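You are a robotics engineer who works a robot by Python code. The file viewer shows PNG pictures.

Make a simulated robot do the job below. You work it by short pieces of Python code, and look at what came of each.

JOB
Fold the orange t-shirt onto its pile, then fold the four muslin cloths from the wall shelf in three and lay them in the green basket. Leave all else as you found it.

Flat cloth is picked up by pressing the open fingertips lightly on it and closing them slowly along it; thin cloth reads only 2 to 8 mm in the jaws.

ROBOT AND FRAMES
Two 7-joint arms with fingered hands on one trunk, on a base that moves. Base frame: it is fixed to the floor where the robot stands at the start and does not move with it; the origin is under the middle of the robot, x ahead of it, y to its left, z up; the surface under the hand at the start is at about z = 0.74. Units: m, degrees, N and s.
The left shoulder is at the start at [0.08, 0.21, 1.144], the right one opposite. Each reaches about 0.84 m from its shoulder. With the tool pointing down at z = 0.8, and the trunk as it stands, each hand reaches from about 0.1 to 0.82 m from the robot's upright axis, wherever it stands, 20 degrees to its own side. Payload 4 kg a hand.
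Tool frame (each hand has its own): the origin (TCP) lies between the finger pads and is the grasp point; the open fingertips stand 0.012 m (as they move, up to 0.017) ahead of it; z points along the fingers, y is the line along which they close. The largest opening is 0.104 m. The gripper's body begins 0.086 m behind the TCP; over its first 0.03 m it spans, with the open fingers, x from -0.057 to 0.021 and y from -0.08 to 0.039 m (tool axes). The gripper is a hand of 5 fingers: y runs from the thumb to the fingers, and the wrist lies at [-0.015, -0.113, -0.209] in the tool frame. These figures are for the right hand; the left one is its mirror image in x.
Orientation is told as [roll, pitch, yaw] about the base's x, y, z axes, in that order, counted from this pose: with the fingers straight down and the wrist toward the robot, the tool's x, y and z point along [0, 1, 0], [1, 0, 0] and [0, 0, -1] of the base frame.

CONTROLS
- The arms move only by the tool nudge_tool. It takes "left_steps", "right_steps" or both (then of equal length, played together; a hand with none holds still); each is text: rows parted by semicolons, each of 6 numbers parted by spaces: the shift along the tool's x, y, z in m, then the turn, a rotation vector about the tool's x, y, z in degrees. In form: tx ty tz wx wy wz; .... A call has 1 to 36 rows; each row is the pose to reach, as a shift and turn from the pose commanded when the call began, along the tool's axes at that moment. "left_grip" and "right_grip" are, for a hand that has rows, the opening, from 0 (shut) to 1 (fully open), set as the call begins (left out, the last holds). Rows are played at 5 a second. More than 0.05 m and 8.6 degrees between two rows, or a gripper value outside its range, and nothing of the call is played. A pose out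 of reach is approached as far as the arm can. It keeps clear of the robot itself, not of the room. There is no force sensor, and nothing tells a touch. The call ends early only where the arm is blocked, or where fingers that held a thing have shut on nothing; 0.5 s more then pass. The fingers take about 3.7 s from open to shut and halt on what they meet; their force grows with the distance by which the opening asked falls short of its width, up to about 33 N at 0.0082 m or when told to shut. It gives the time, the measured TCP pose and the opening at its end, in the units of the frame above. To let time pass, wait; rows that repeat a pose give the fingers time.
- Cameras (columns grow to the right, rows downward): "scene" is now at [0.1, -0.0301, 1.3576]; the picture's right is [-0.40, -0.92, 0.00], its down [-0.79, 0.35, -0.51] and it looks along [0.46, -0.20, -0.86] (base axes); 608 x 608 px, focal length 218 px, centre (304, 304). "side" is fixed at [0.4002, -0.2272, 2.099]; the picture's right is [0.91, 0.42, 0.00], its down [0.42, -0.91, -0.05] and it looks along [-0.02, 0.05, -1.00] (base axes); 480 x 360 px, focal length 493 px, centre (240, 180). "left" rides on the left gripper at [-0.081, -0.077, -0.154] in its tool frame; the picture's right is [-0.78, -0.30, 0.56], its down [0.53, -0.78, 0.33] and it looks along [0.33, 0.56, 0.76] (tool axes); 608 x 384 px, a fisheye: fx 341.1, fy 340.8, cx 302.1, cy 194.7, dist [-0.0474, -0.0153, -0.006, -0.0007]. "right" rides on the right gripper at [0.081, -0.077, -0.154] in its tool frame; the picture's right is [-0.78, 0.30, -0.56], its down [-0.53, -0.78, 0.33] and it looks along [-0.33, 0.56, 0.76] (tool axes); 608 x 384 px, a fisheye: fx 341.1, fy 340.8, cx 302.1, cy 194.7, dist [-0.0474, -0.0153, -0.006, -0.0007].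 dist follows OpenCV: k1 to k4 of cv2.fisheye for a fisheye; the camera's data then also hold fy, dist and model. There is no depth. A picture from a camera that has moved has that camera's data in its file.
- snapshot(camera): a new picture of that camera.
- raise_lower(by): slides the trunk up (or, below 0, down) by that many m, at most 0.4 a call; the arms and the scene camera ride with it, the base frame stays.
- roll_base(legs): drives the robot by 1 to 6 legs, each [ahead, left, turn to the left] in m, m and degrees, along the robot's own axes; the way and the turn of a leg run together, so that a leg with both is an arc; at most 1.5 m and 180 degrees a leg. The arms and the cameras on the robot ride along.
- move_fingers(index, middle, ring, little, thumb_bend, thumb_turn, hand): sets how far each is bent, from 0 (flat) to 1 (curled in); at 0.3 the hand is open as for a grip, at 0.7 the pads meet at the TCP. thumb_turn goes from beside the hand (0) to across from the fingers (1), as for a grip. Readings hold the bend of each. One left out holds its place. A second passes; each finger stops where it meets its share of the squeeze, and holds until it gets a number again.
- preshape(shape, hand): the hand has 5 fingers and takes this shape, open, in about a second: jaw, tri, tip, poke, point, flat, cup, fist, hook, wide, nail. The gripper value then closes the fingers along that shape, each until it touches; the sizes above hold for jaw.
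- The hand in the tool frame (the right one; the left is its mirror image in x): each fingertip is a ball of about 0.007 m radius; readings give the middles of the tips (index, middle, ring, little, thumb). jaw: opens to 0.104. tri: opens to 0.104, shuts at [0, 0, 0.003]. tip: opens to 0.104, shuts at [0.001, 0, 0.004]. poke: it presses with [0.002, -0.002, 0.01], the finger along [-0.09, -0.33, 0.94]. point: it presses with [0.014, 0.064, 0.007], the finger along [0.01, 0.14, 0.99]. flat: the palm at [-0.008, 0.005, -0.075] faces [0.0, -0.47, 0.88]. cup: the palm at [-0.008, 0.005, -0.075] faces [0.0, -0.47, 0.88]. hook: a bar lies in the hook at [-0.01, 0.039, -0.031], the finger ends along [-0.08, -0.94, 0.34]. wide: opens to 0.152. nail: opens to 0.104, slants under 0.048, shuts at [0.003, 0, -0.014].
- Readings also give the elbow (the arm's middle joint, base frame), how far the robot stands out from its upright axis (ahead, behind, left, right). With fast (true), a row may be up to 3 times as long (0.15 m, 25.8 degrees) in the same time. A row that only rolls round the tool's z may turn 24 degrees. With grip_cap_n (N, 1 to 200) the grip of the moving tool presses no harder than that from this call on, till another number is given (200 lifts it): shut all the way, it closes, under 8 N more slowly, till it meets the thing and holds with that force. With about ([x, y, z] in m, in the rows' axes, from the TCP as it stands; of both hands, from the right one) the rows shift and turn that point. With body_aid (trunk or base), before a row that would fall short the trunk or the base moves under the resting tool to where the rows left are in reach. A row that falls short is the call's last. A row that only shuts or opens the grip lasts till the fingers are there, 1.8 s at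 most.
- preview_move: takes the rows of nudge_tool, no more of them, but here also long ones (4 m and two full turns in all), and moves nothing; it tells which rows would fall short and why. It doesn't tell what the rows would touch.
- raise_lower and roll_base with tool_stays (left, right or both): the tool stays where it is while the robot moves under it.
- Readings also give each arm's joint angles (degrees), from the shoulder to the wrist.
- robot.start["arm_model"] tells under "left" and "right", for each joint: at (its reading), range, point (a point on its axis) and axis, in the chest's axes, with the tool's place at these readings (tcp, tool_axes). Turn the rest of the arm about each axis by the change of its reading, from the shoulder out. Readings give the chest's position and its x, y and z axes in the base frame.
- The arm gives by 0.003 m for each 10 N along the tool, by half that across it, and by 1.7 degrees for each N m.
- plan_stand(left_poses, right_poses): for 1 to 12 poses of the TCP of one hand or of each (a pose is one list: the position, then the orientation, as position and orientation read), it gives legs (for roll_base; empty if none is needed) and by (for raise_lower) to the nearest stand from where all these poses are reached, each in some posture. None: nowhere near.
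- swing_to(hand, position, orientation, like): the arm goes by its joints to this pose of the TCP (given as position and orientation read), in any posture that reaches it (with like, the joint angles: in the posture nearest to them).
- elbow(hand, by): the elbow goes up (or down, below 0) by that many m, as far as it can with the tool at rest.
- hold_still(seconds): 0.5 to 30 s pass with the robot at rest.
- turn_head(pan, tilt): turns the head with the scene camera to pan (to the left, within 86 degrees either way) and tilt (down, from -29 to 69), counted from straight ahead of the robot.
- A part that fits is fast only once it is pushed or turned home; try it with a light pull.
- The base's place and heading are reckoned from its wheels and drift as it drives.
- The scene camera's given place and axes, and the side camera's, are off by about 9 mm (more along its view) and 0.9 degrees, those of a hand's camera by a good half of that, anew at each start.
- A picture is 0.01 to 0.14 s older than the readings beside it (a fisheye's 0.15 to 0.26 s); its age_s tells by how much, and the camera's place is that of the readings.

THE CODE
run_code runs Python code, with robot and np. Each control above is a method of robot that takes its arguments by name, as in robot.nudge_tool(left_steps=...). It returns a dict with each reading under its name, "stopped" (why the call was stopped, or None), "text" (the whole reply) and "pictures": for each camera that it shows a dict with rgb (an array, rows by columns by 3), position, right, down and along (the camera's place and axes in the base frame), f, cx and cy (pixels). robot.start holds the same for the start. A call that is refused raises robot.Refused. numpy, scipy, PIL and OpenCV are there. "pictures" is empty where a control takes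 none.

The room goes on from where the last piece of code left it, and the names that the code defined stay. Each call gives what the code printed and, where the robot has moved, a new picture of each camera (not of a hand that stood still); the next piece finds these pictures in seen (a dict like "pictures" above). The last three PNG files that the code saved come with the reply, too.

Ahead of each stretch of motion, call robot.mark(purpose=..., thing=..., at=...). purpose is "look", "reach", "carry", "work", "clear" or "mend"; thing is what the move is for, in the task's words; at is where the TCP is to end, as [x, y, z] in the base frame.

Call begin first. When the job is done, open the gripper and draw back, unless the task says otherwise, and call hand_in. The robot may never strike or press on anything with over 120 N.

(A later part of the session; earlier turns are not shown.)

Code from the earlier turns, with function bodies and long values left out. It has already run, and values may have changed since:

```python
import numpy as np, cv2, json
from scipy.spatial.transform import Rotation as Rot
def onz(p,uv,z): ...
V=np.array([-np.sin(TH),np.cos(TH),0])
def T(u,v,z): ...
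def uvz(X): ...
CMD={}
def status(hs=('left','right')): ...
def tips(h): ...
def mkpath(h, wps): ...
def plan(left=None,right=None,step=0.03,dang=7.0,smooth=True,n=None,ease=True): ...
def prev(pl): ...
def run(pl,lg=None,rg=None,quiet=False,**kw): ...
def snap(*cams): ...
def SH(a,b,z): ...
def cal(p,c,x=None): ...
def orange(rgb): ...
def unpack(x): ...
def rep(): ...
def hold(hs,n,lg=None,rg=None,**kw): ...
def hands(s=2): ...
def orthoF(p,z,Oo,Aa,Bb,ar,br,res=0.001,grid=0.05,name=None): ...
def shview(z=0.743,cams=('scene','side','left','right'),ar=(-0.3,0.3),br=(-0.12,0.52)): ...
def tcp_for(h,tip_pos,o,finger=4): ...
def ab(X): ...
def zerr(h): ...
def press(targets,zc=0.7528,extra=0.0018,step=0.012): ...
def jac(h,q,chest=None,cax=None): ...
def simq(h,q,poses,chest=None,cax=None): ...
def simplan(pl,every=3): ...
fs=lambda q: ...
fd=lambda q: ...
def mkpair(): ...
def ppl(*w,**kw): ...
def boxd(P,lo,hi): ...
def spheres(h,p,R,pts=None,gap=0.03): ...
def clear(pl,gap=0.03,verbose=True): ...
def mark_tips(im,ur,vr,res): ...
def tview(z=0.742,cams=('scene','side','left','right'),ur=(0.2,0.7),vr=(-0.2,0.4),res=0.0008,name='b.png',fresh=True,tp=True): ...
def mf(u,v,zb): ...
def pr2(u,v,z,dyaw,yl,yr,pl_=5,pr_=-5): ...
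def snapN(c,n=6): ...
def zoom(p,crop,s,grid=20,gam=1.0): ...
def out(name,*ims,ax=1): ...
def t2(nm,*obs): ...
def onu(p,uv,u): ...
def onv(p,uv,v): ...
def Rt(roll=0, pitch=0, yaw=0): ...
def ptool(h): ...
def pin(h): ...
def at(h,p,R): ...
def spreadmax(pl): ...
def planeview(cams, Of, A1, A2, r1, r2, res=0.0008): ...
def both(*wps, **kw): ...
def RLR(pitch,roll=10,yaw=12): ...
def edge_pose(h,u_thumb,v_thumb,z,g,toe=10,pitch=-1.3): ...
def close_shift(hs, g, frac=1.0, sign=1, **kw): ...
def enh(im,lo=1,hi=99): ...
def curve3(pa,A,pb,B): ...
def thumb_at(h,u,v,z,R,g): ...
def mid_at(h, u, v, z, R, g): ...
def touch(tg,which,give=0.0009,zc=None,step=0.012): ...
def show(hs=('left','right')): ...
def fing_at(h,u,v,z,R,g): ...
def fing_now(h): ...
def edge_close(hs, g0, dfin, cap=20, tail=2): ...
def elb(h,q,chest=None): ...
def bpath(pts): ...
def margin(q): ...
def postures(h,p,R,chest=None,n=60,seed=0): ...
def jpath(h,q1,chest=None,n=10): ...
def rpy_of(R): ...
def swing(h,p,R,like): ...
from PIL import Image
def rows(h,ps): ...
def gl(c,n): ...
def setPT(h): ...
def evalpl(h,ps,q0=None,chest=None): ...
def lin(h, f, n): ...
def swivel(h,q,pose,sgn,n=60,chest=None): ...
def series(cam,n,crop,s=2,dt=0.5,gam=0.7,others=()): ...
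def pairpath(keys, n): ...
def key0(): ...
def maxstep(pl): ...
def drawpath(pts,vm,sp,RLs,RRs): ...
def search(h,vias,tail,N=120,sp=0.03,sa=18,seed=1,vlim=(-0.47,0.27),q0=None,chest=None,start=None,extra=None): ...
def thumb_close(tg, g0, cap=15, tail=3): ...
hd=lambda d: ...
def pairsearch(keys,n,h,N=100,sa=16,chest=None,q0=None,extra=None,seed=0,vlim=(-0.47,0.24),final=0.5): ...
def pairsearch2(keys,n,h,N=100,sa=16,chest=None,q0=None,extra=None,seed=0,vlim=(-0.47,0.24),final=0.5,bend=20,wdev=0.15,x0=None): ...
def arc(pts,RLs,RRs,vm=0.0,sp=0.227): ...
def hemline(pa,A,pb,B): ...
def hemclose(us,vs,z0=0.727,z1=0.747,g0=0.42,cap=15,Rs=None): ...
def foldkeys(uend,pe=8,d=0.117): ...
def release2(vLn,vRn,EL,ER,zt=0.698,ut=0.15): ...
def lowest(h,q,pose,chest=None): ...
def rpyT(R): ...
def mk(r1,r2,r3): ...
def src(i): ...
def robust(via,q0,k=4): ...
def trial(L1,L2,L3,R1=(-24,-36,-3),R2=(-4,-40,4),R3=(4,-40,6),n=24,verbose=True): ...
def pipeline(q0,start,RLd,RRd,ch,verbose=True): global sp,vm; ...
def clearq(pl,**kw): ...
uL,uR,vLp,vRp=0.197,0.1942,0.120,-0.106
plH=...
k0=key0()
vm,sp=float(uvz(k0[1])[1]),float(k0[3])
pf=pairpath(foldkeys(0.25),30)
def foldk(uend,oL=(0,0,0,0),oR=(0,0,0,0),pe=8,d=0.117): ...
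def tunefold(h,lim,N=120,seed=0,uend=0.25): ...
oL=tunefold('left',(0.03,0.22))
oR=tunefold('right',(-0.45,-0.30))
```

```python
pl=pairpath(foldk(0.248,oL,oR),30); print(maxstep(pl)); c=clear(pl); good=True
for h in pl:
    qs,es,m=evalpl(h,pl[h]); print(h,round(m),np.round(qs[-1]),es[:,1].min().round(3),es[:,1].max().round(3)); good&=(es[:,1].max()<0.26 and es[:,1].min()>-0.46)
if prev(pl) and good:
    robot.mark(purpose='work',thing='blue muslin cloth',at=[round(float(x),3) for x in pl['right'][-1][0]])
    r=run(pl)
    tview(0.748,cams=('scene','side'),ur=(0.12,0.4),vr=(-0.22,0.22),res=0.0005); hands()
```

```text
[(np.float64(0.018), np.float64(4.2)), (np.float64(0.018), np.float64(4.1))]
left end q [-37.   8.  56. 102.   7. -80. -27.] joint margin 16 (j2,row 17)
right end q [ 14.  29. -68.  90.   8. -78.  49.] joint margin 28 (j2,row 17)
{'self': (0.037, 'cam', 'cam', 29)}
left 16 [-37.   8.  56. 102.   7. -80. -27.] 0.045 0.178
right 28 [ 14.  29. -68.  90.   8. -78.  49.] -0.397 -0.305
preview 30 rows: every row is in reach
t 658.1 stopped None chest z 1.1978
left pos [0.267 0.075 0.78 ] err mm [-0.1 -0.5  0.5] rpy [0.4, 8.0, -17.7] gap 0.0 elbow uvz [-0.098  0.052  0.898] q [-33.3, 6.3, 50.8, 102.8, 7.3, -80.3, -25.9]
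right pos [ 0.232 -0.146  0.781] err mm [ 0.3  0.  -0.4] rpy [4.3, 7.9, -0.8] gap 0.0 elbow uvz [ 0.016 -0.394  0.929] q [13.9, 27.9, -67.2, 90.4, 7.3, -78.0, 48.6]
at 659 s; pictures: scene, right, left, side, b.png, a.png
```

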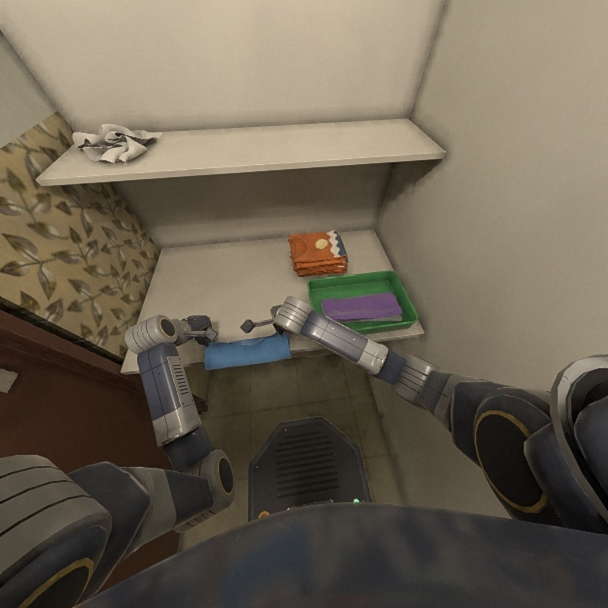

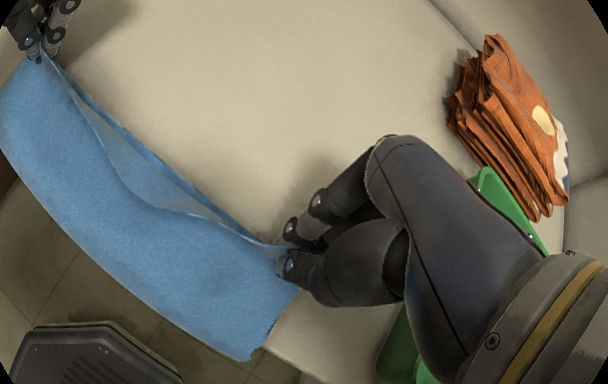

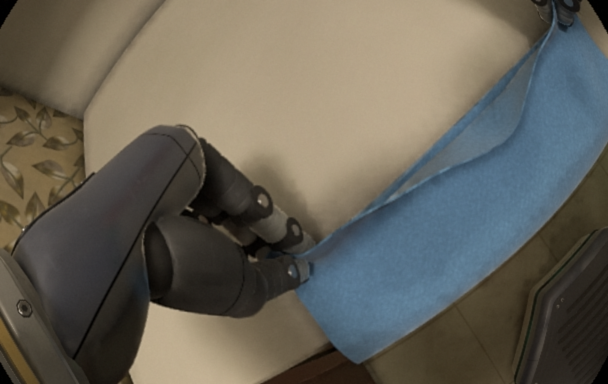

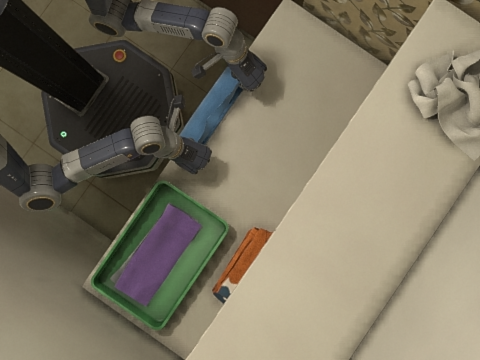

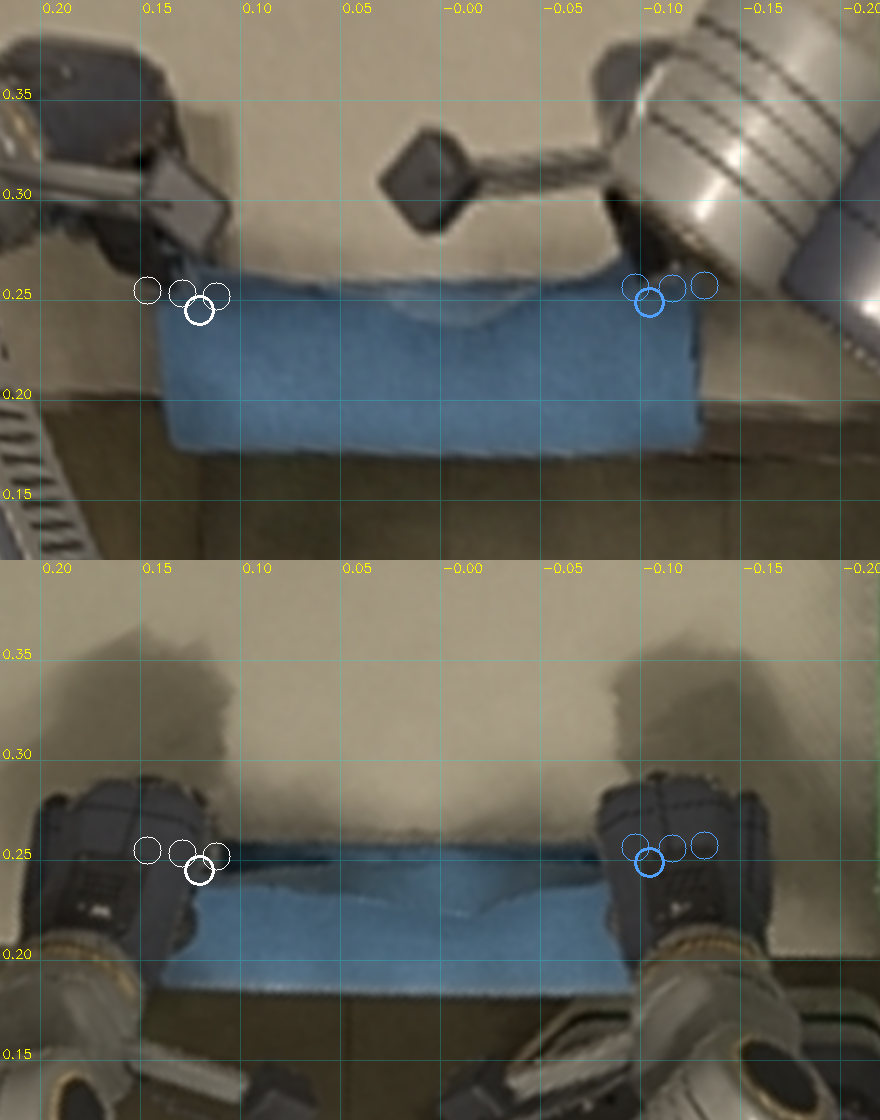

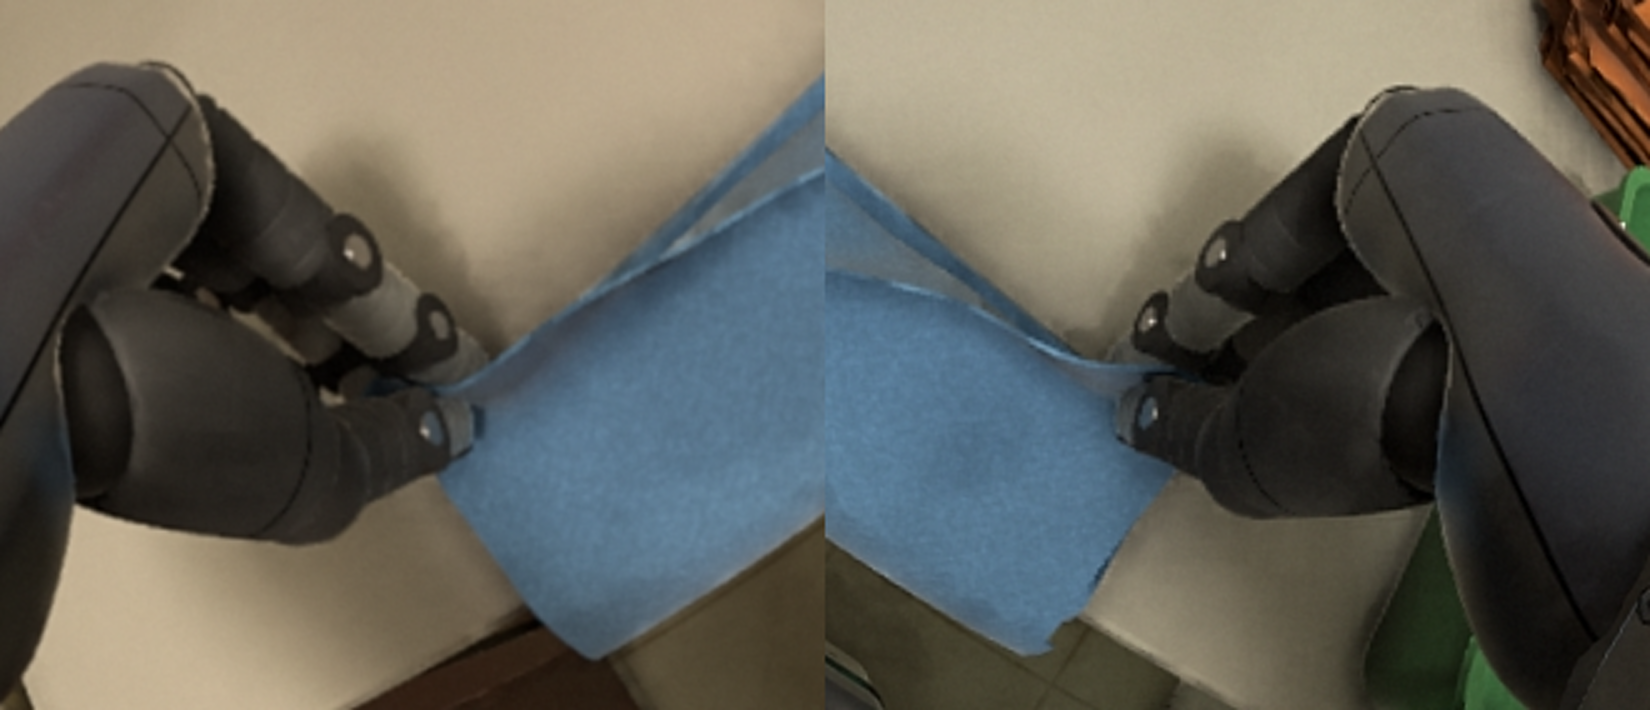

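```python
ks=[key0(),(1,T(0.254,vm,0.773),V,sp+0.006,Rt(-2,14,-8),Rt(3,14,8))]
pl=pairpath(ks,4); clear(pl)
if prev(pl):
    run(pl); tview(0.748,cams=('scene','side'),ur=(0.12,0.4),vr=(-0.22,0.22),res=0.0005)
    L_,R_=snap('left','right'); out('a.png',zoom(L_,(250,0,608,384),2.4,gam=0.8,grid=0),zoom(R_,(0,0,358,384),2.4,gam=0.8,grid=0))
```

```text
left end q [-29.  15.  51.  96.   1. -87. -30.] joint margin 28 (j6,row 3)
right end q [ 10.  33. -64.  84.  15. -81.  48.] joint margin 34 (j6,row 3)
{'self': (0.037, 'cam', 'cam', 0)}
preview 4 rows: every row is in reach
t 663.0 stopped None chest z 1.1978
left pos [0.274 0.077 0.775] err mm [-0.1  0.   0.4] rpy [-1.9, 13.8, -17.8] gap 0.0 elbow uvz [-0.059  0.032  0.905] q [-28.6, 14.7, 50.7, 96.9, 1.7, -86.9, -29.9]
right pos [ 0.237 -0.15   0.776] err mm [ 0.2 -0.2 -0.6] rpy [2.9, 14.1, -1.5] gap 0.0 elbow uvz [ 0.041 -0.388  0.941] q [9.5, 32.9, -63.5, 84.6, 14.5, -81.6, 47.7]
at 664 s; pictures: scene, right, left, side, b.png, a.png
```

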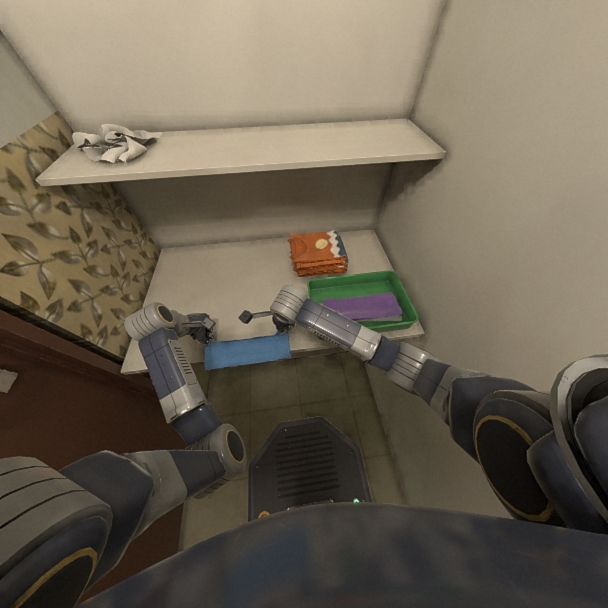

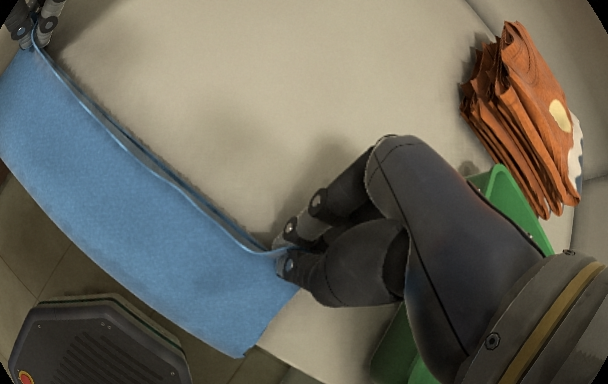

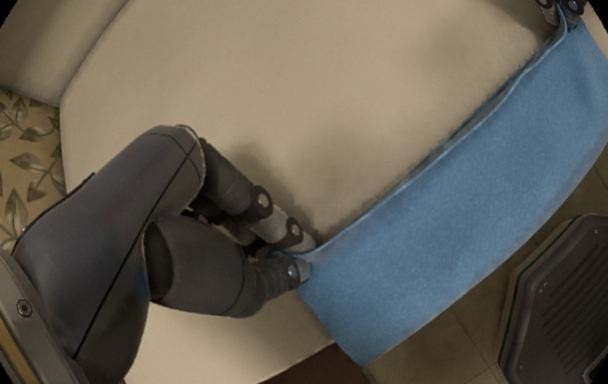

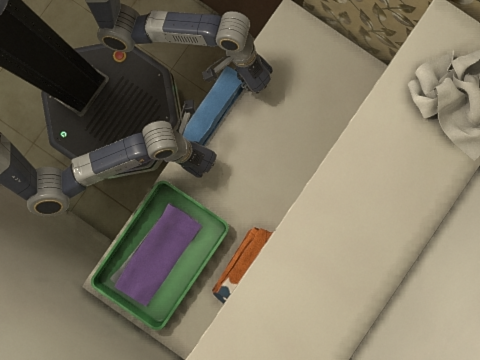

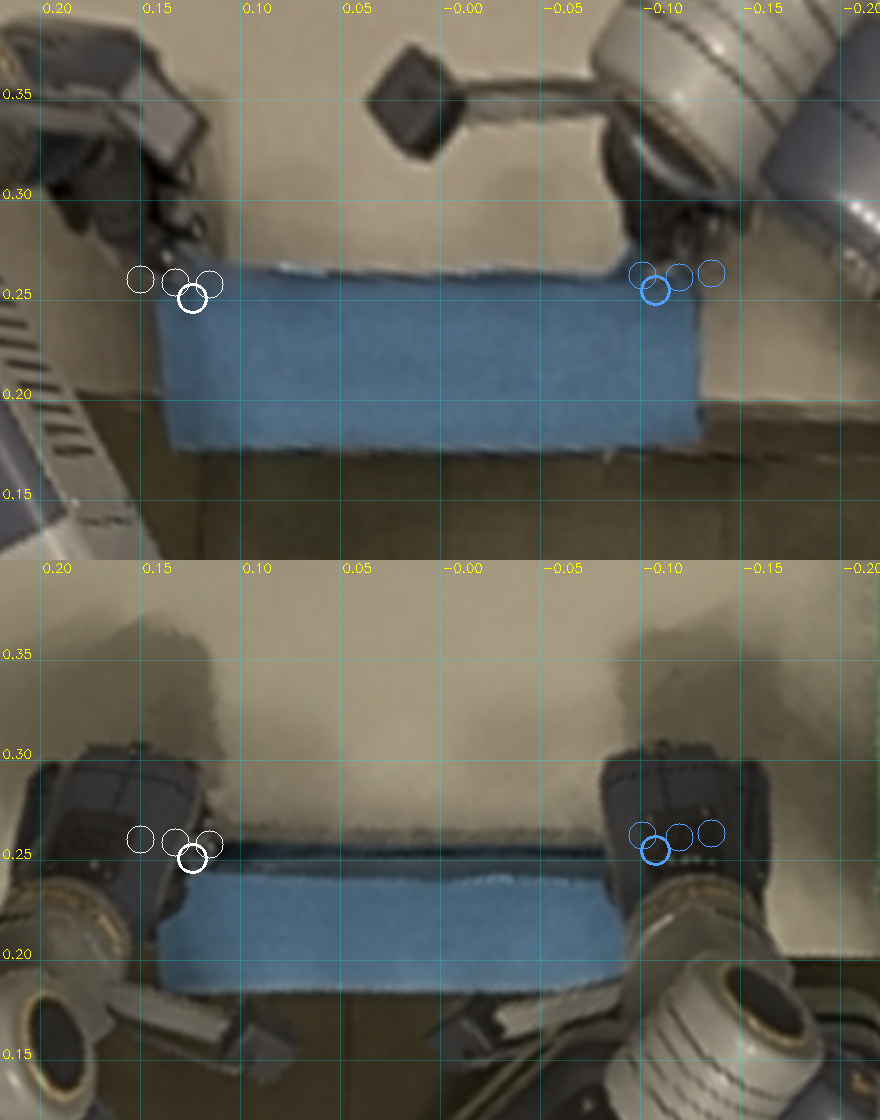

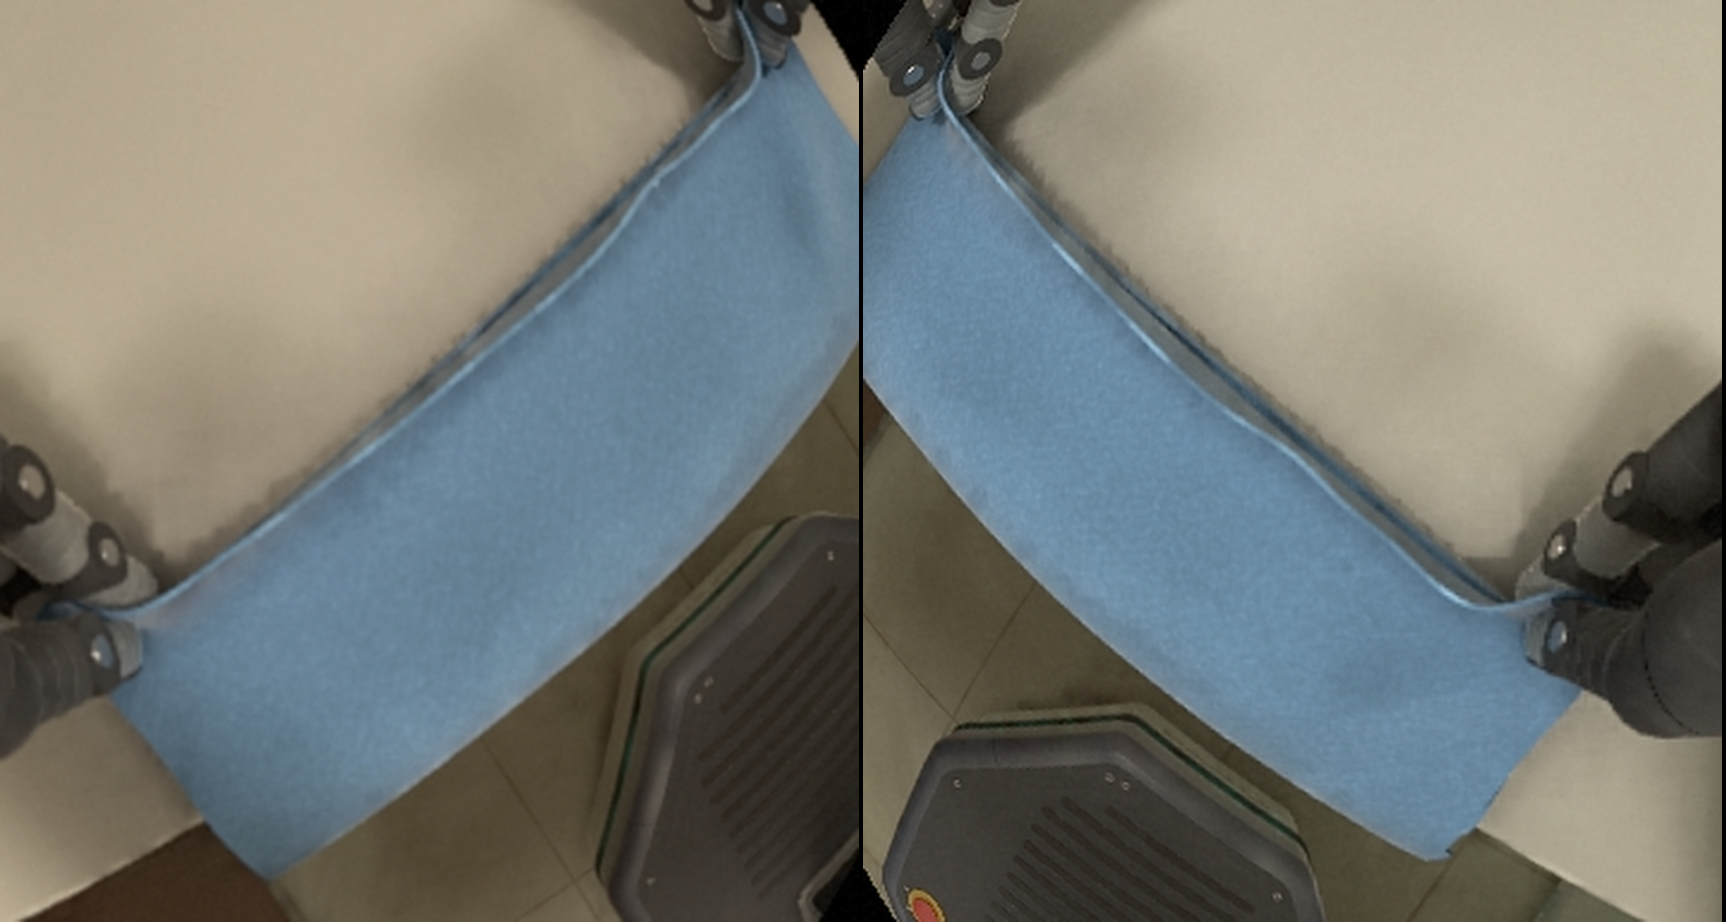

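```python
Lh,Rh_,Sn,Dn=[cal(snapN(c_,3),c_) for c_ in ('left','right','scene','side')]
print('near fold L',[uvz(onv(Lh,(362.5,364.6),v)).round(4) for v in (0.138,0.141)])
print('near fold R',[uvz(onv(Rh_,(242.5,357.5),v)).round(4) for v in (-0.125,-0.128)])
out('a.png',zoom(Sn,(195,325,305,380),10,grid=10,gam=0.8))
out('b.png',zoom(Rh_,(210,270,320,370),8,grid=10,gam=0.8),zoom(Lh,(290,280,400,380),8,grid=10,gam=0.8))
for px in ((440,200),(480,160)): pass
print('far fold',uvz(onz(Rh_,(160,165),0.745)),uvz(onz(Lh,(470,113),0.745)))
```

```text
near fold L [array([0.184, 0.138, 0.736]), array([0.183, 0.141, 0.729])]
near fold R [array([ 0.191, -0.125,  0.756]), array([ 0.19 , -0.128,  0.749])]
far fold [ 0.258 -0.015  0.745] [ 0.265 -0.012  0.745]
at 668 s; pictures: a.png, b.png
```

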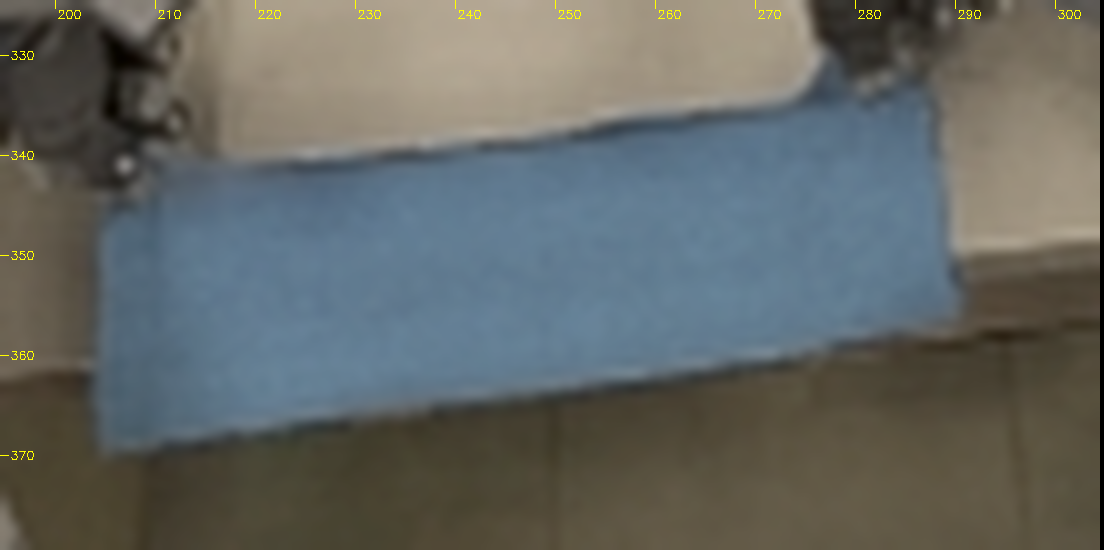

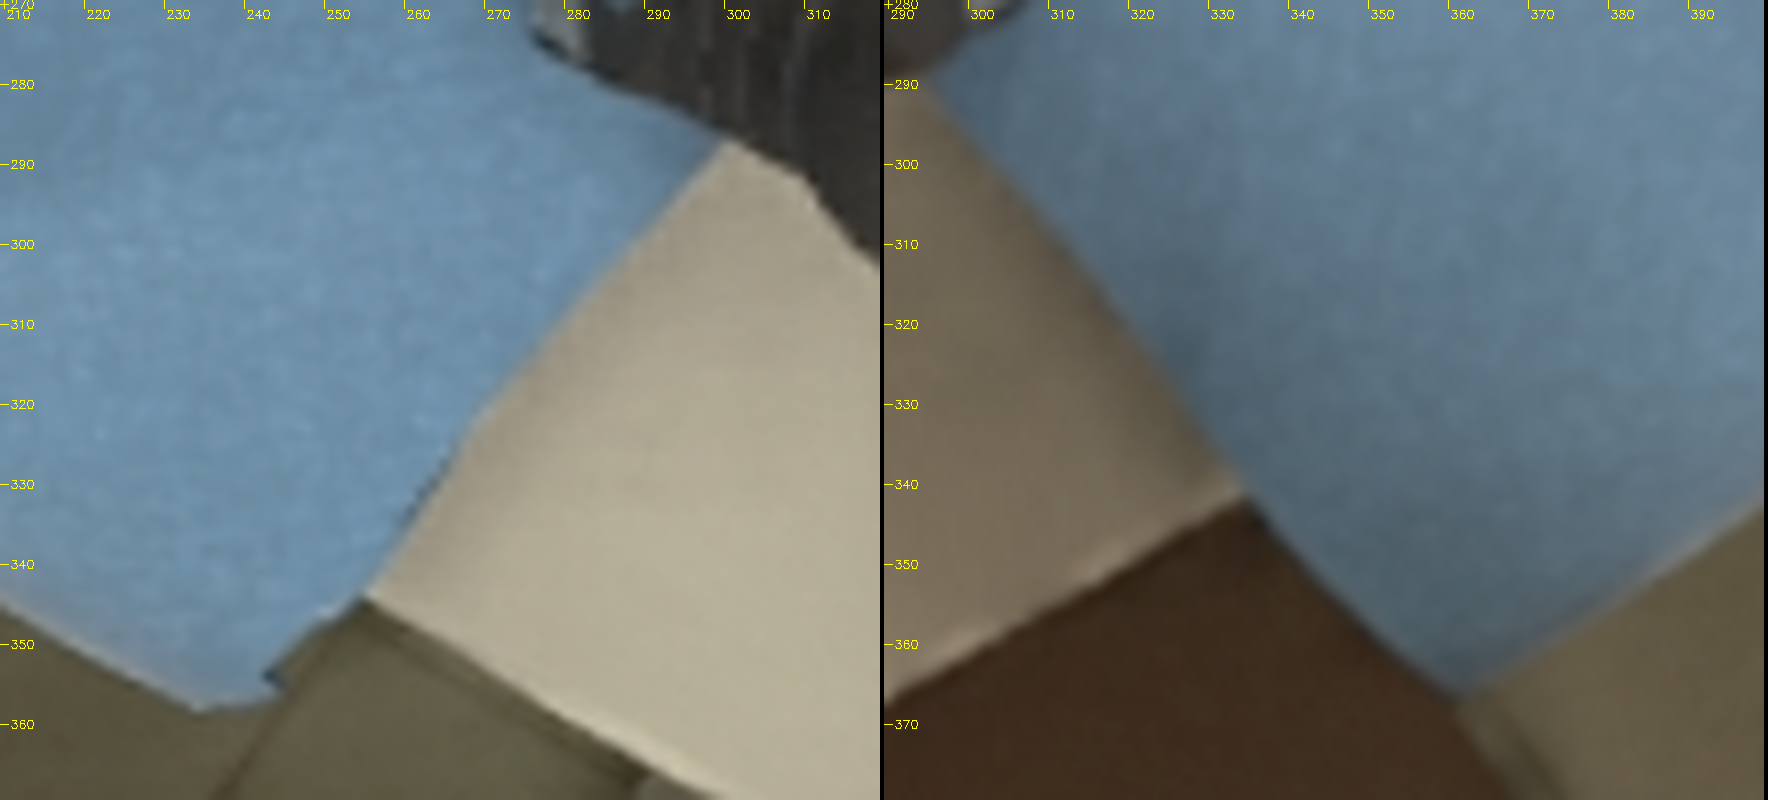

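```python
sp2=sp+0.006
ks=[key0(),(0.35,T(0.244,vm,0.788),V,sp2,Rt(-2,10,-8),Rt(3,10,8)),(0.68,T(0.228,vm,0.787),V,sp2,Rt(-2,8,-8),Rt(3,8,8)),(1,T(0.239,vm,0.773),V,sp2,Rt(-2,13,-8),Rt(3,13,8))]
pl=pairpath(ks,9); clear(pl)
if prev(pl):
    run(pl); tview(0.748,cams=('scene','side'),ur=(0.12,0.4),vr=(-0.22,0.22),res=0.0005)
    L_,R_=snap('left','right'); out('a.png',zoom(L_,(250,0,608,384),2.4,gam=0.8,grid=0),zoom(R_,(0,0,358,384),2.4,gam=0.8,grid=0))
```

```text
left end q [-31.  11.  52. 100.   5. -86. -28.] joint margin 28 (j6,row 1)
right end q [ 11.  30. -65.  88.  12. -82.  49.] joint margin 32 (j6,row 6)
{'self': (0.04, 'cam', 'cam', 0)}
preview 9 rows: every row is in reach
t 673.5 stopped None chest z 1.1974
left pos [0.258 0.08  0.774] err mm [-0.4  0.4 -0.7] rpy [-2.0, 13.0, -18.0] gap 0.0 elbow uvz [-0.079  0.039  0.901] q [-32.5, 10.7, 53.9, 100.2, 4.7, -86.3, -29.1]
right pos [ 0.223 -0.147  0.776] err mm [ 0.5  0.1 -0.9] rpy [2.9, 12.9, -1.7] gap 0.0 elbow uvz [ 0.028 -0.39   0.934] q [11.4, 30.3, -65.8, 88.2, 11.5, -82.2, 49.2]
at 675 s; pictures: scene, right, left, side, b.png, a.png
```

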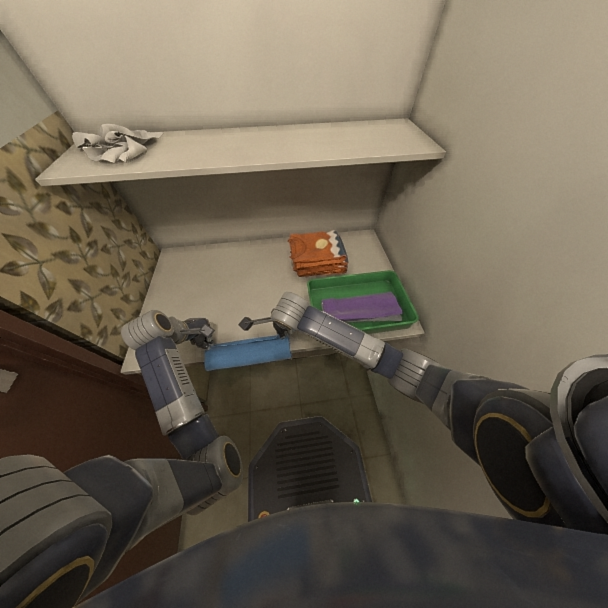

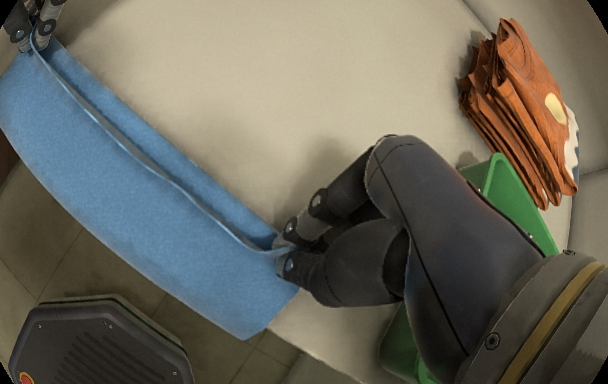

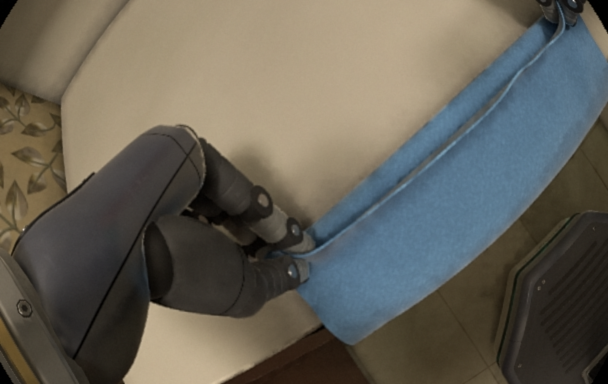

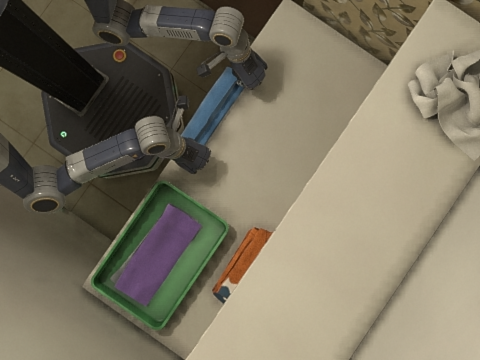

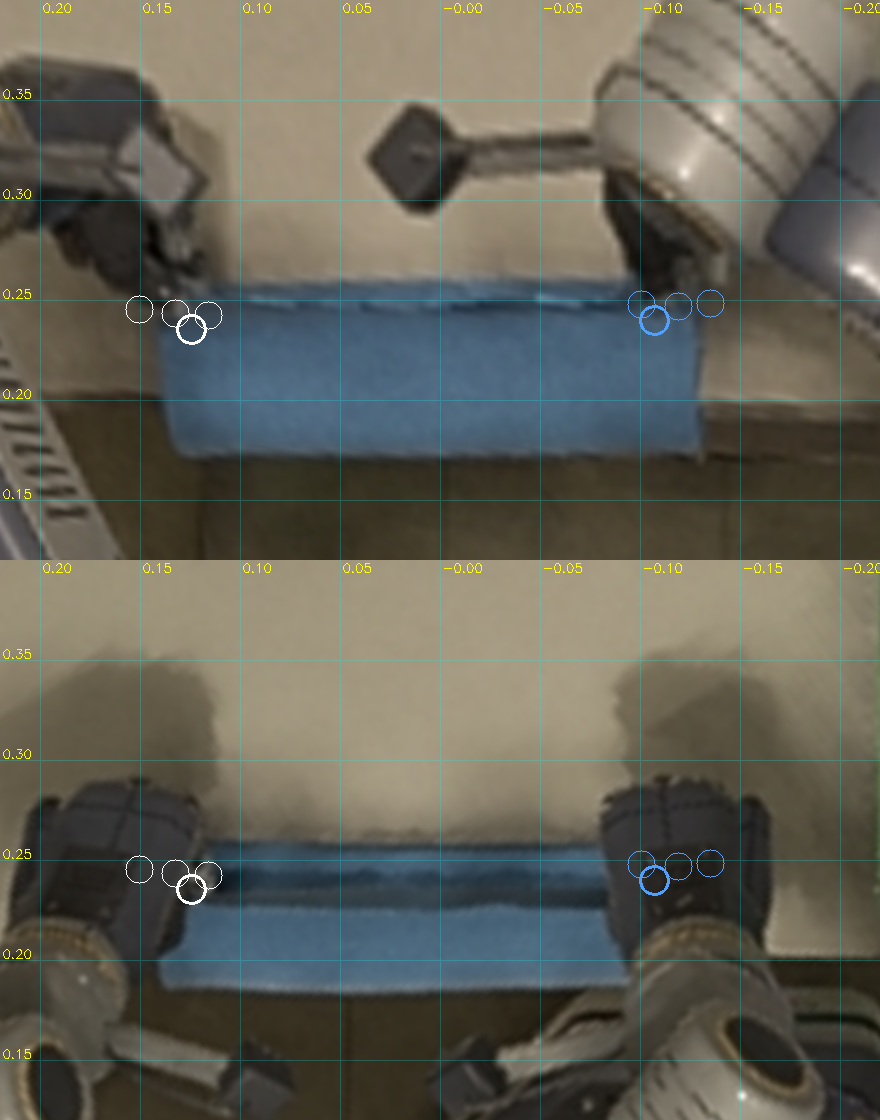

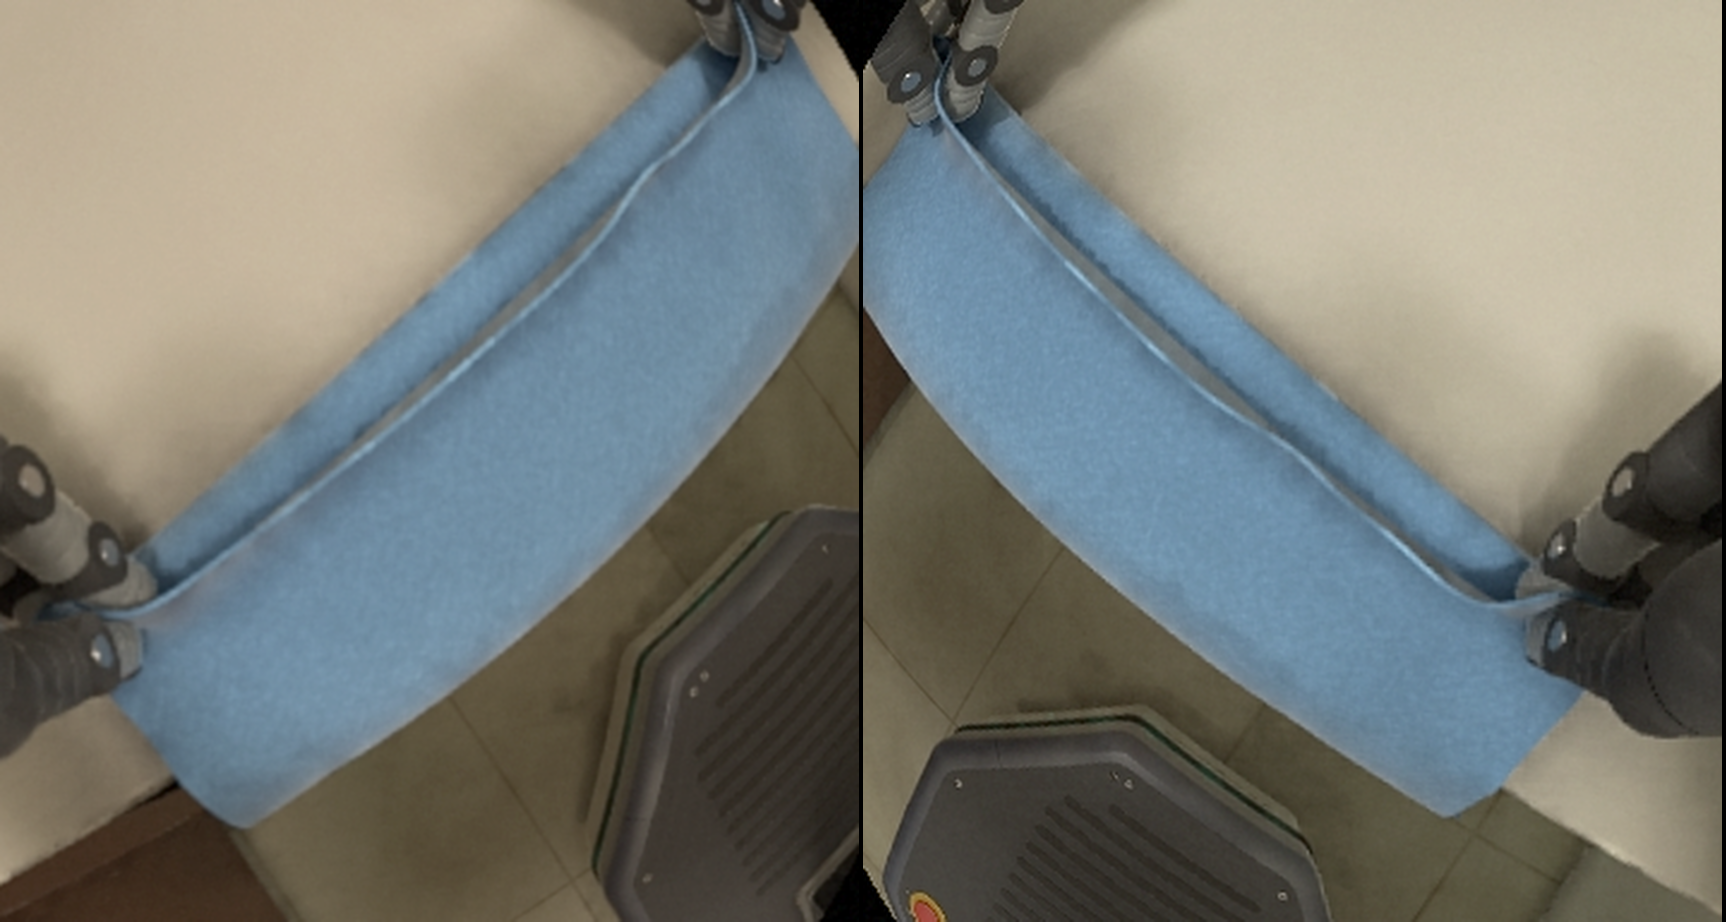

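```python
EL2,ER2=Rt(0,-58,-12),Rt(0,-58,12)
pl=release2(0.099,-0.085,EL2,ER2); print(len(pl['left']),maxstep(pl)); prev(pl); c=clear(pl)
for h in pl:
    qs,es,m=evalpl(h,pl[h]); print(h,round(m)); print(np.c_[np.round(qs[6::2]),(es[6::2]*100).round()])
```

```text
21 [(np.float64(0.022), np.float64(6.7)), (np.float64(0.022), np.float64(6.7))]
preview 21 rows: every row is in reach
left end q [-60. -41.  16.  70.  41.  64. -11.] joint margin 10 (j2,row 15)
right end q [  38.   11. -133.   60.  -92.  -83.  129.] joint margin 4 (j3,row 17)
{'self': (0.035, 'cam', 'cam', 6)}
left 10
[[-29.  20.  52.  94.  -1. -86. -32.  -4.   2.  91.]
 [-33.  13.  55. 103.   8. -83. -30.  -7.   3.  90.]
 [-40.  -6.  56. 111.  24. -67. -23. -15.   9.  90.]
 [-36. -31.  42. 115.  37. -35. -18. -25.  17.  95.]
 [-42. -50.  30. 113.  52.   3. -26. -29.  23. 102.]
 [-54. -55.  18.  98.  48.  40. -20. -26.  28. 104.]
 [-57. -48.  15.  84.  43.  56. -15. -24.  27. 101.]
 [-60. -41.  16.  70.  41.  64. -11. -22.  26.  98.]]
right 4
[[   8.   36.  -62.   82.   16.  -80.   48.    6.  -38.   95.]
 [  12.   32.  -67.   92.    6.  -80.   50.    3.  -39.   94.]
 [  20.   22.  -76.   99.  -11.  -73.   53.   -2.  -40.   92.]
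 [  40.   23. -110.  105.  -31.  -70.   72.   -3.  -44.   92.]
 [  46.   24. -132.  102.  -54.  -74.   91.   -3.  -45.   93.]
 [  43.   21. -142.   88.  -72.  -83.  109.   -3.  -44.   92.]
 [  40.   17. -141.   74.  -82.  -85.  119.   -4.  -42.   91.]
 [  38.   11. -133.   60.  -92.  -83.  129.   -6.  -40.   91.]]
at 677 s; pictures: scene, side
```

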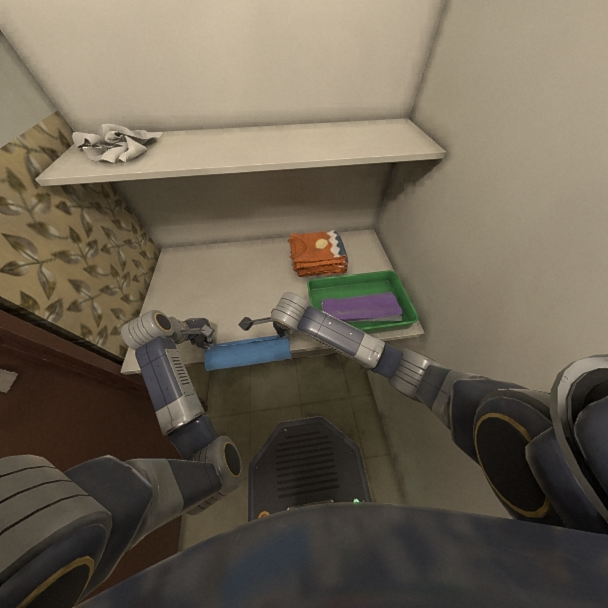

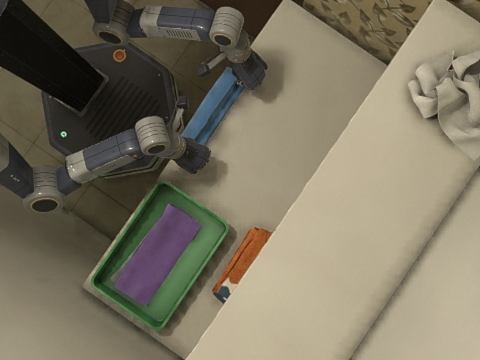

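```python
from scipy.spatial.transform import Slerp
def release3(h,v_,E,of=np.zeros(5),zt=0.698,ut=0.15,n=14):
    sv=CMD[h]; p,R=sv; s=uvz(p+R@np.array([0,-0.0075,0.004])); b=p-thumb_at(h,*s,R,0)[0]; v0=s[1]
    first=[(thumb_at(h,s[0]+du,s[1],s[2]+dz,R,min(0.42,0.054*k))[0]+b,R) for k,(du,dz) in enumerate([(0,0),(0,0),(0.001,0),(0.005,0),(0.011,0),(0.017,0.002),(0.019,0.011)],1)]
    CMD[h]=first[-1]
    sl=Slerp([0,1],Rot.from_matrix([R,E])); f=lambda x: v0+(v_-v0)*x
    def off(Rm_,r,y):
        a_=rpyT(Rm_); return Rt(a_[0]+r,a_[1],a_[2]+y)
    W=[thumb_at(h,0.236,f(0.1),0.812,off(sl(0.2).as_matrix(),of[0],of[1]),0.42),thumb_at(h,0.175,f(0.45),0.80,off(sl(np.clip(0.6+of[4]/100,0.35,0.8)).as_matrix(),of[2],of[3]),0.42),thumb_at(h,ut-0.012,f(0.85),0.75,off(sl(0.9).as_matrix(),of[2]/2,of[3]/2),0.42),thumb_at(h,ut,v_,zt,E,0.42)]
    try: ps=plan(**{h:W},step=0.022,dang=7,n=n)[h]
    finally: CMD[h]=sv
    return first+ps
def tunerel(h,v_,E,lim,N=150,seed=0):
    rs=np.random.RandomState(seed); res=[]
    for i in range(N):
        of=np.round(rs.uniform(-1,1,5)*np.array([10,12,16,18,15]))*(i>0)
        ps=release3(h,v_,E,of,n=15); qs,es,m=evalpl(h,ps); b=np.abs(np.array(qs)[:,5]).min()
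        viol=max(0,lim[0]-es[:,1].min())+max(0,es[:,1].max()-lim[1])
        res.append((min(m,22)-500*viol-1.0*max(0,20-b)-0.25*np.linalg.norm(of)-3*max(0,maxstep({h:ps})[0][1]-8.2),of,round(m),round(b),es[:,1].min().round(3),es[:,1].max().round(3),np.round(qs[-1])))
    res.sort(key=lambda r:-r[0])
    for r_ in res[:5]: print(h,round(r_[0],1),*r_[1:])
    return res[0][1]
ofL=tunerel('left',0.099,EL2,(0.02,0.22)); ofR=tunerel('right',-0.085,ER2,(-0.45,-0.29))
```

```text
left 19.2 [-2. -3. -1. -8.  3.] 23 24 0.019 0.186 [  10.  -27.   16.   70.  140.  -64. -147.]
left 19.0 [ 0. -3. -4. -9. -0.] 25 32 0.019 0.169 [  11.  -27.   16.   70.  139.  -64. -147.]
left 18.8 [-5. -1. -3. -9.  0.] 24 30 0.019 0.171 [  11.  -27.   16.   70.  140.  -64. -147.]
left 18.5 [-0. -5. -8.  1. -4.] 22 20 0.019 0.189 [  12.  -27.   16.   70.  139.  -64. -147.]
left 18.0 [  2.  -2. -12.  -7.   2.] 26 43 0.019 0.149 [  14.  -27.   15.   70.  137.  -65. -146.]
right 18.7 [  6. -10.  -2.   1.   6.] 33 38 -0.393 -0.338 [ -18.  -10.  -44.   60. -126.  -66.  135.]
right 17.4 [  4.  -5.   1. -14. -10.] 33 45 -0.395 -0.29 [ -11.  -11.  -48.   60. -130.  -65.  136.]
right 17.3 [  7.  -9.   1. -13.   7.] 33 47 -0.394 -0.317 [ -11.  -11.  -48.   60. -129.  -65.  136.]
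right 17.2 [  7. -12.  -4.   8. -10.] 33 36 -0.399 -0.371 [ -24.   -9.  -40.   60. -123.  -67.  134.]
right 17.1 [  8.   8. -11.   5.  -3.] 33 30 -0.405 -0.289 [  -9.  -12.  -49.   60. -131.  -64.  136.]
at 677 s; pictures: none, as the robot has not moved
```

```python
pl={'left':release3('left',0.099,EL2,np.array([0,-3,-4,-9,0.]),n=15),'right':release3('right',-0.085,ER2,ofR,n=15)}
print(maxstep(pl)); c=clear(pl)
if prev(pl) and c>0.01:
    robot.mark(purpose='reach',thing='blue muslin cloth',at=[round(float(x),3) for x in T(0.2,-0.085,0.75)])
    r=run(pl,lg=0.42,rg=0.42)
    tview(0.748,cams=('scene','side'),ur=(0.12,0.4),vr=(-0.22,0.22),res=0.0005); hands()
```

```text
[(np.float64(0.021), np.float64(6.4)), (np.float64(0.024), np.float64(7.0))]
left end q [  11.  -27.   16.   70.  139.  -64. -147.] joint margin 25 (j5,row 21)
right end q [ -18.  -10.  -44.   60. -126.  -66.  135.] joint margin 33 (j6,row 0)
{'self': (0.035, 'cam', 'cam', 6)}
preview 22 rows: every row is in reach
t 684.6 stopped None chest z 1.1973
left pos [0.177 0.069 0.724] err mm [ 0.4  1.1 -0.6] rpy [0.4, -58.2, -21.9] gap 0.0428 elbow uvz [-0.254  0.037  0.938] q [13.4, -26.7, 15.7, 69.9, 137.7, -65.4, -146.4]
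right pos [ 0.147 -0.108  0.724] err mm [ 0.5  0.  -0.8] rpy [0.2, -58.3, 2.0] gap 0.0434 elbow uvz [-0.174 -0.372  0.905] q [-12.2, -10.7, -47.9, 59.1, -128.5, -65.7, 135.8]
at 685 s; pictures: scene, right, left, side, b.png, a.png
```

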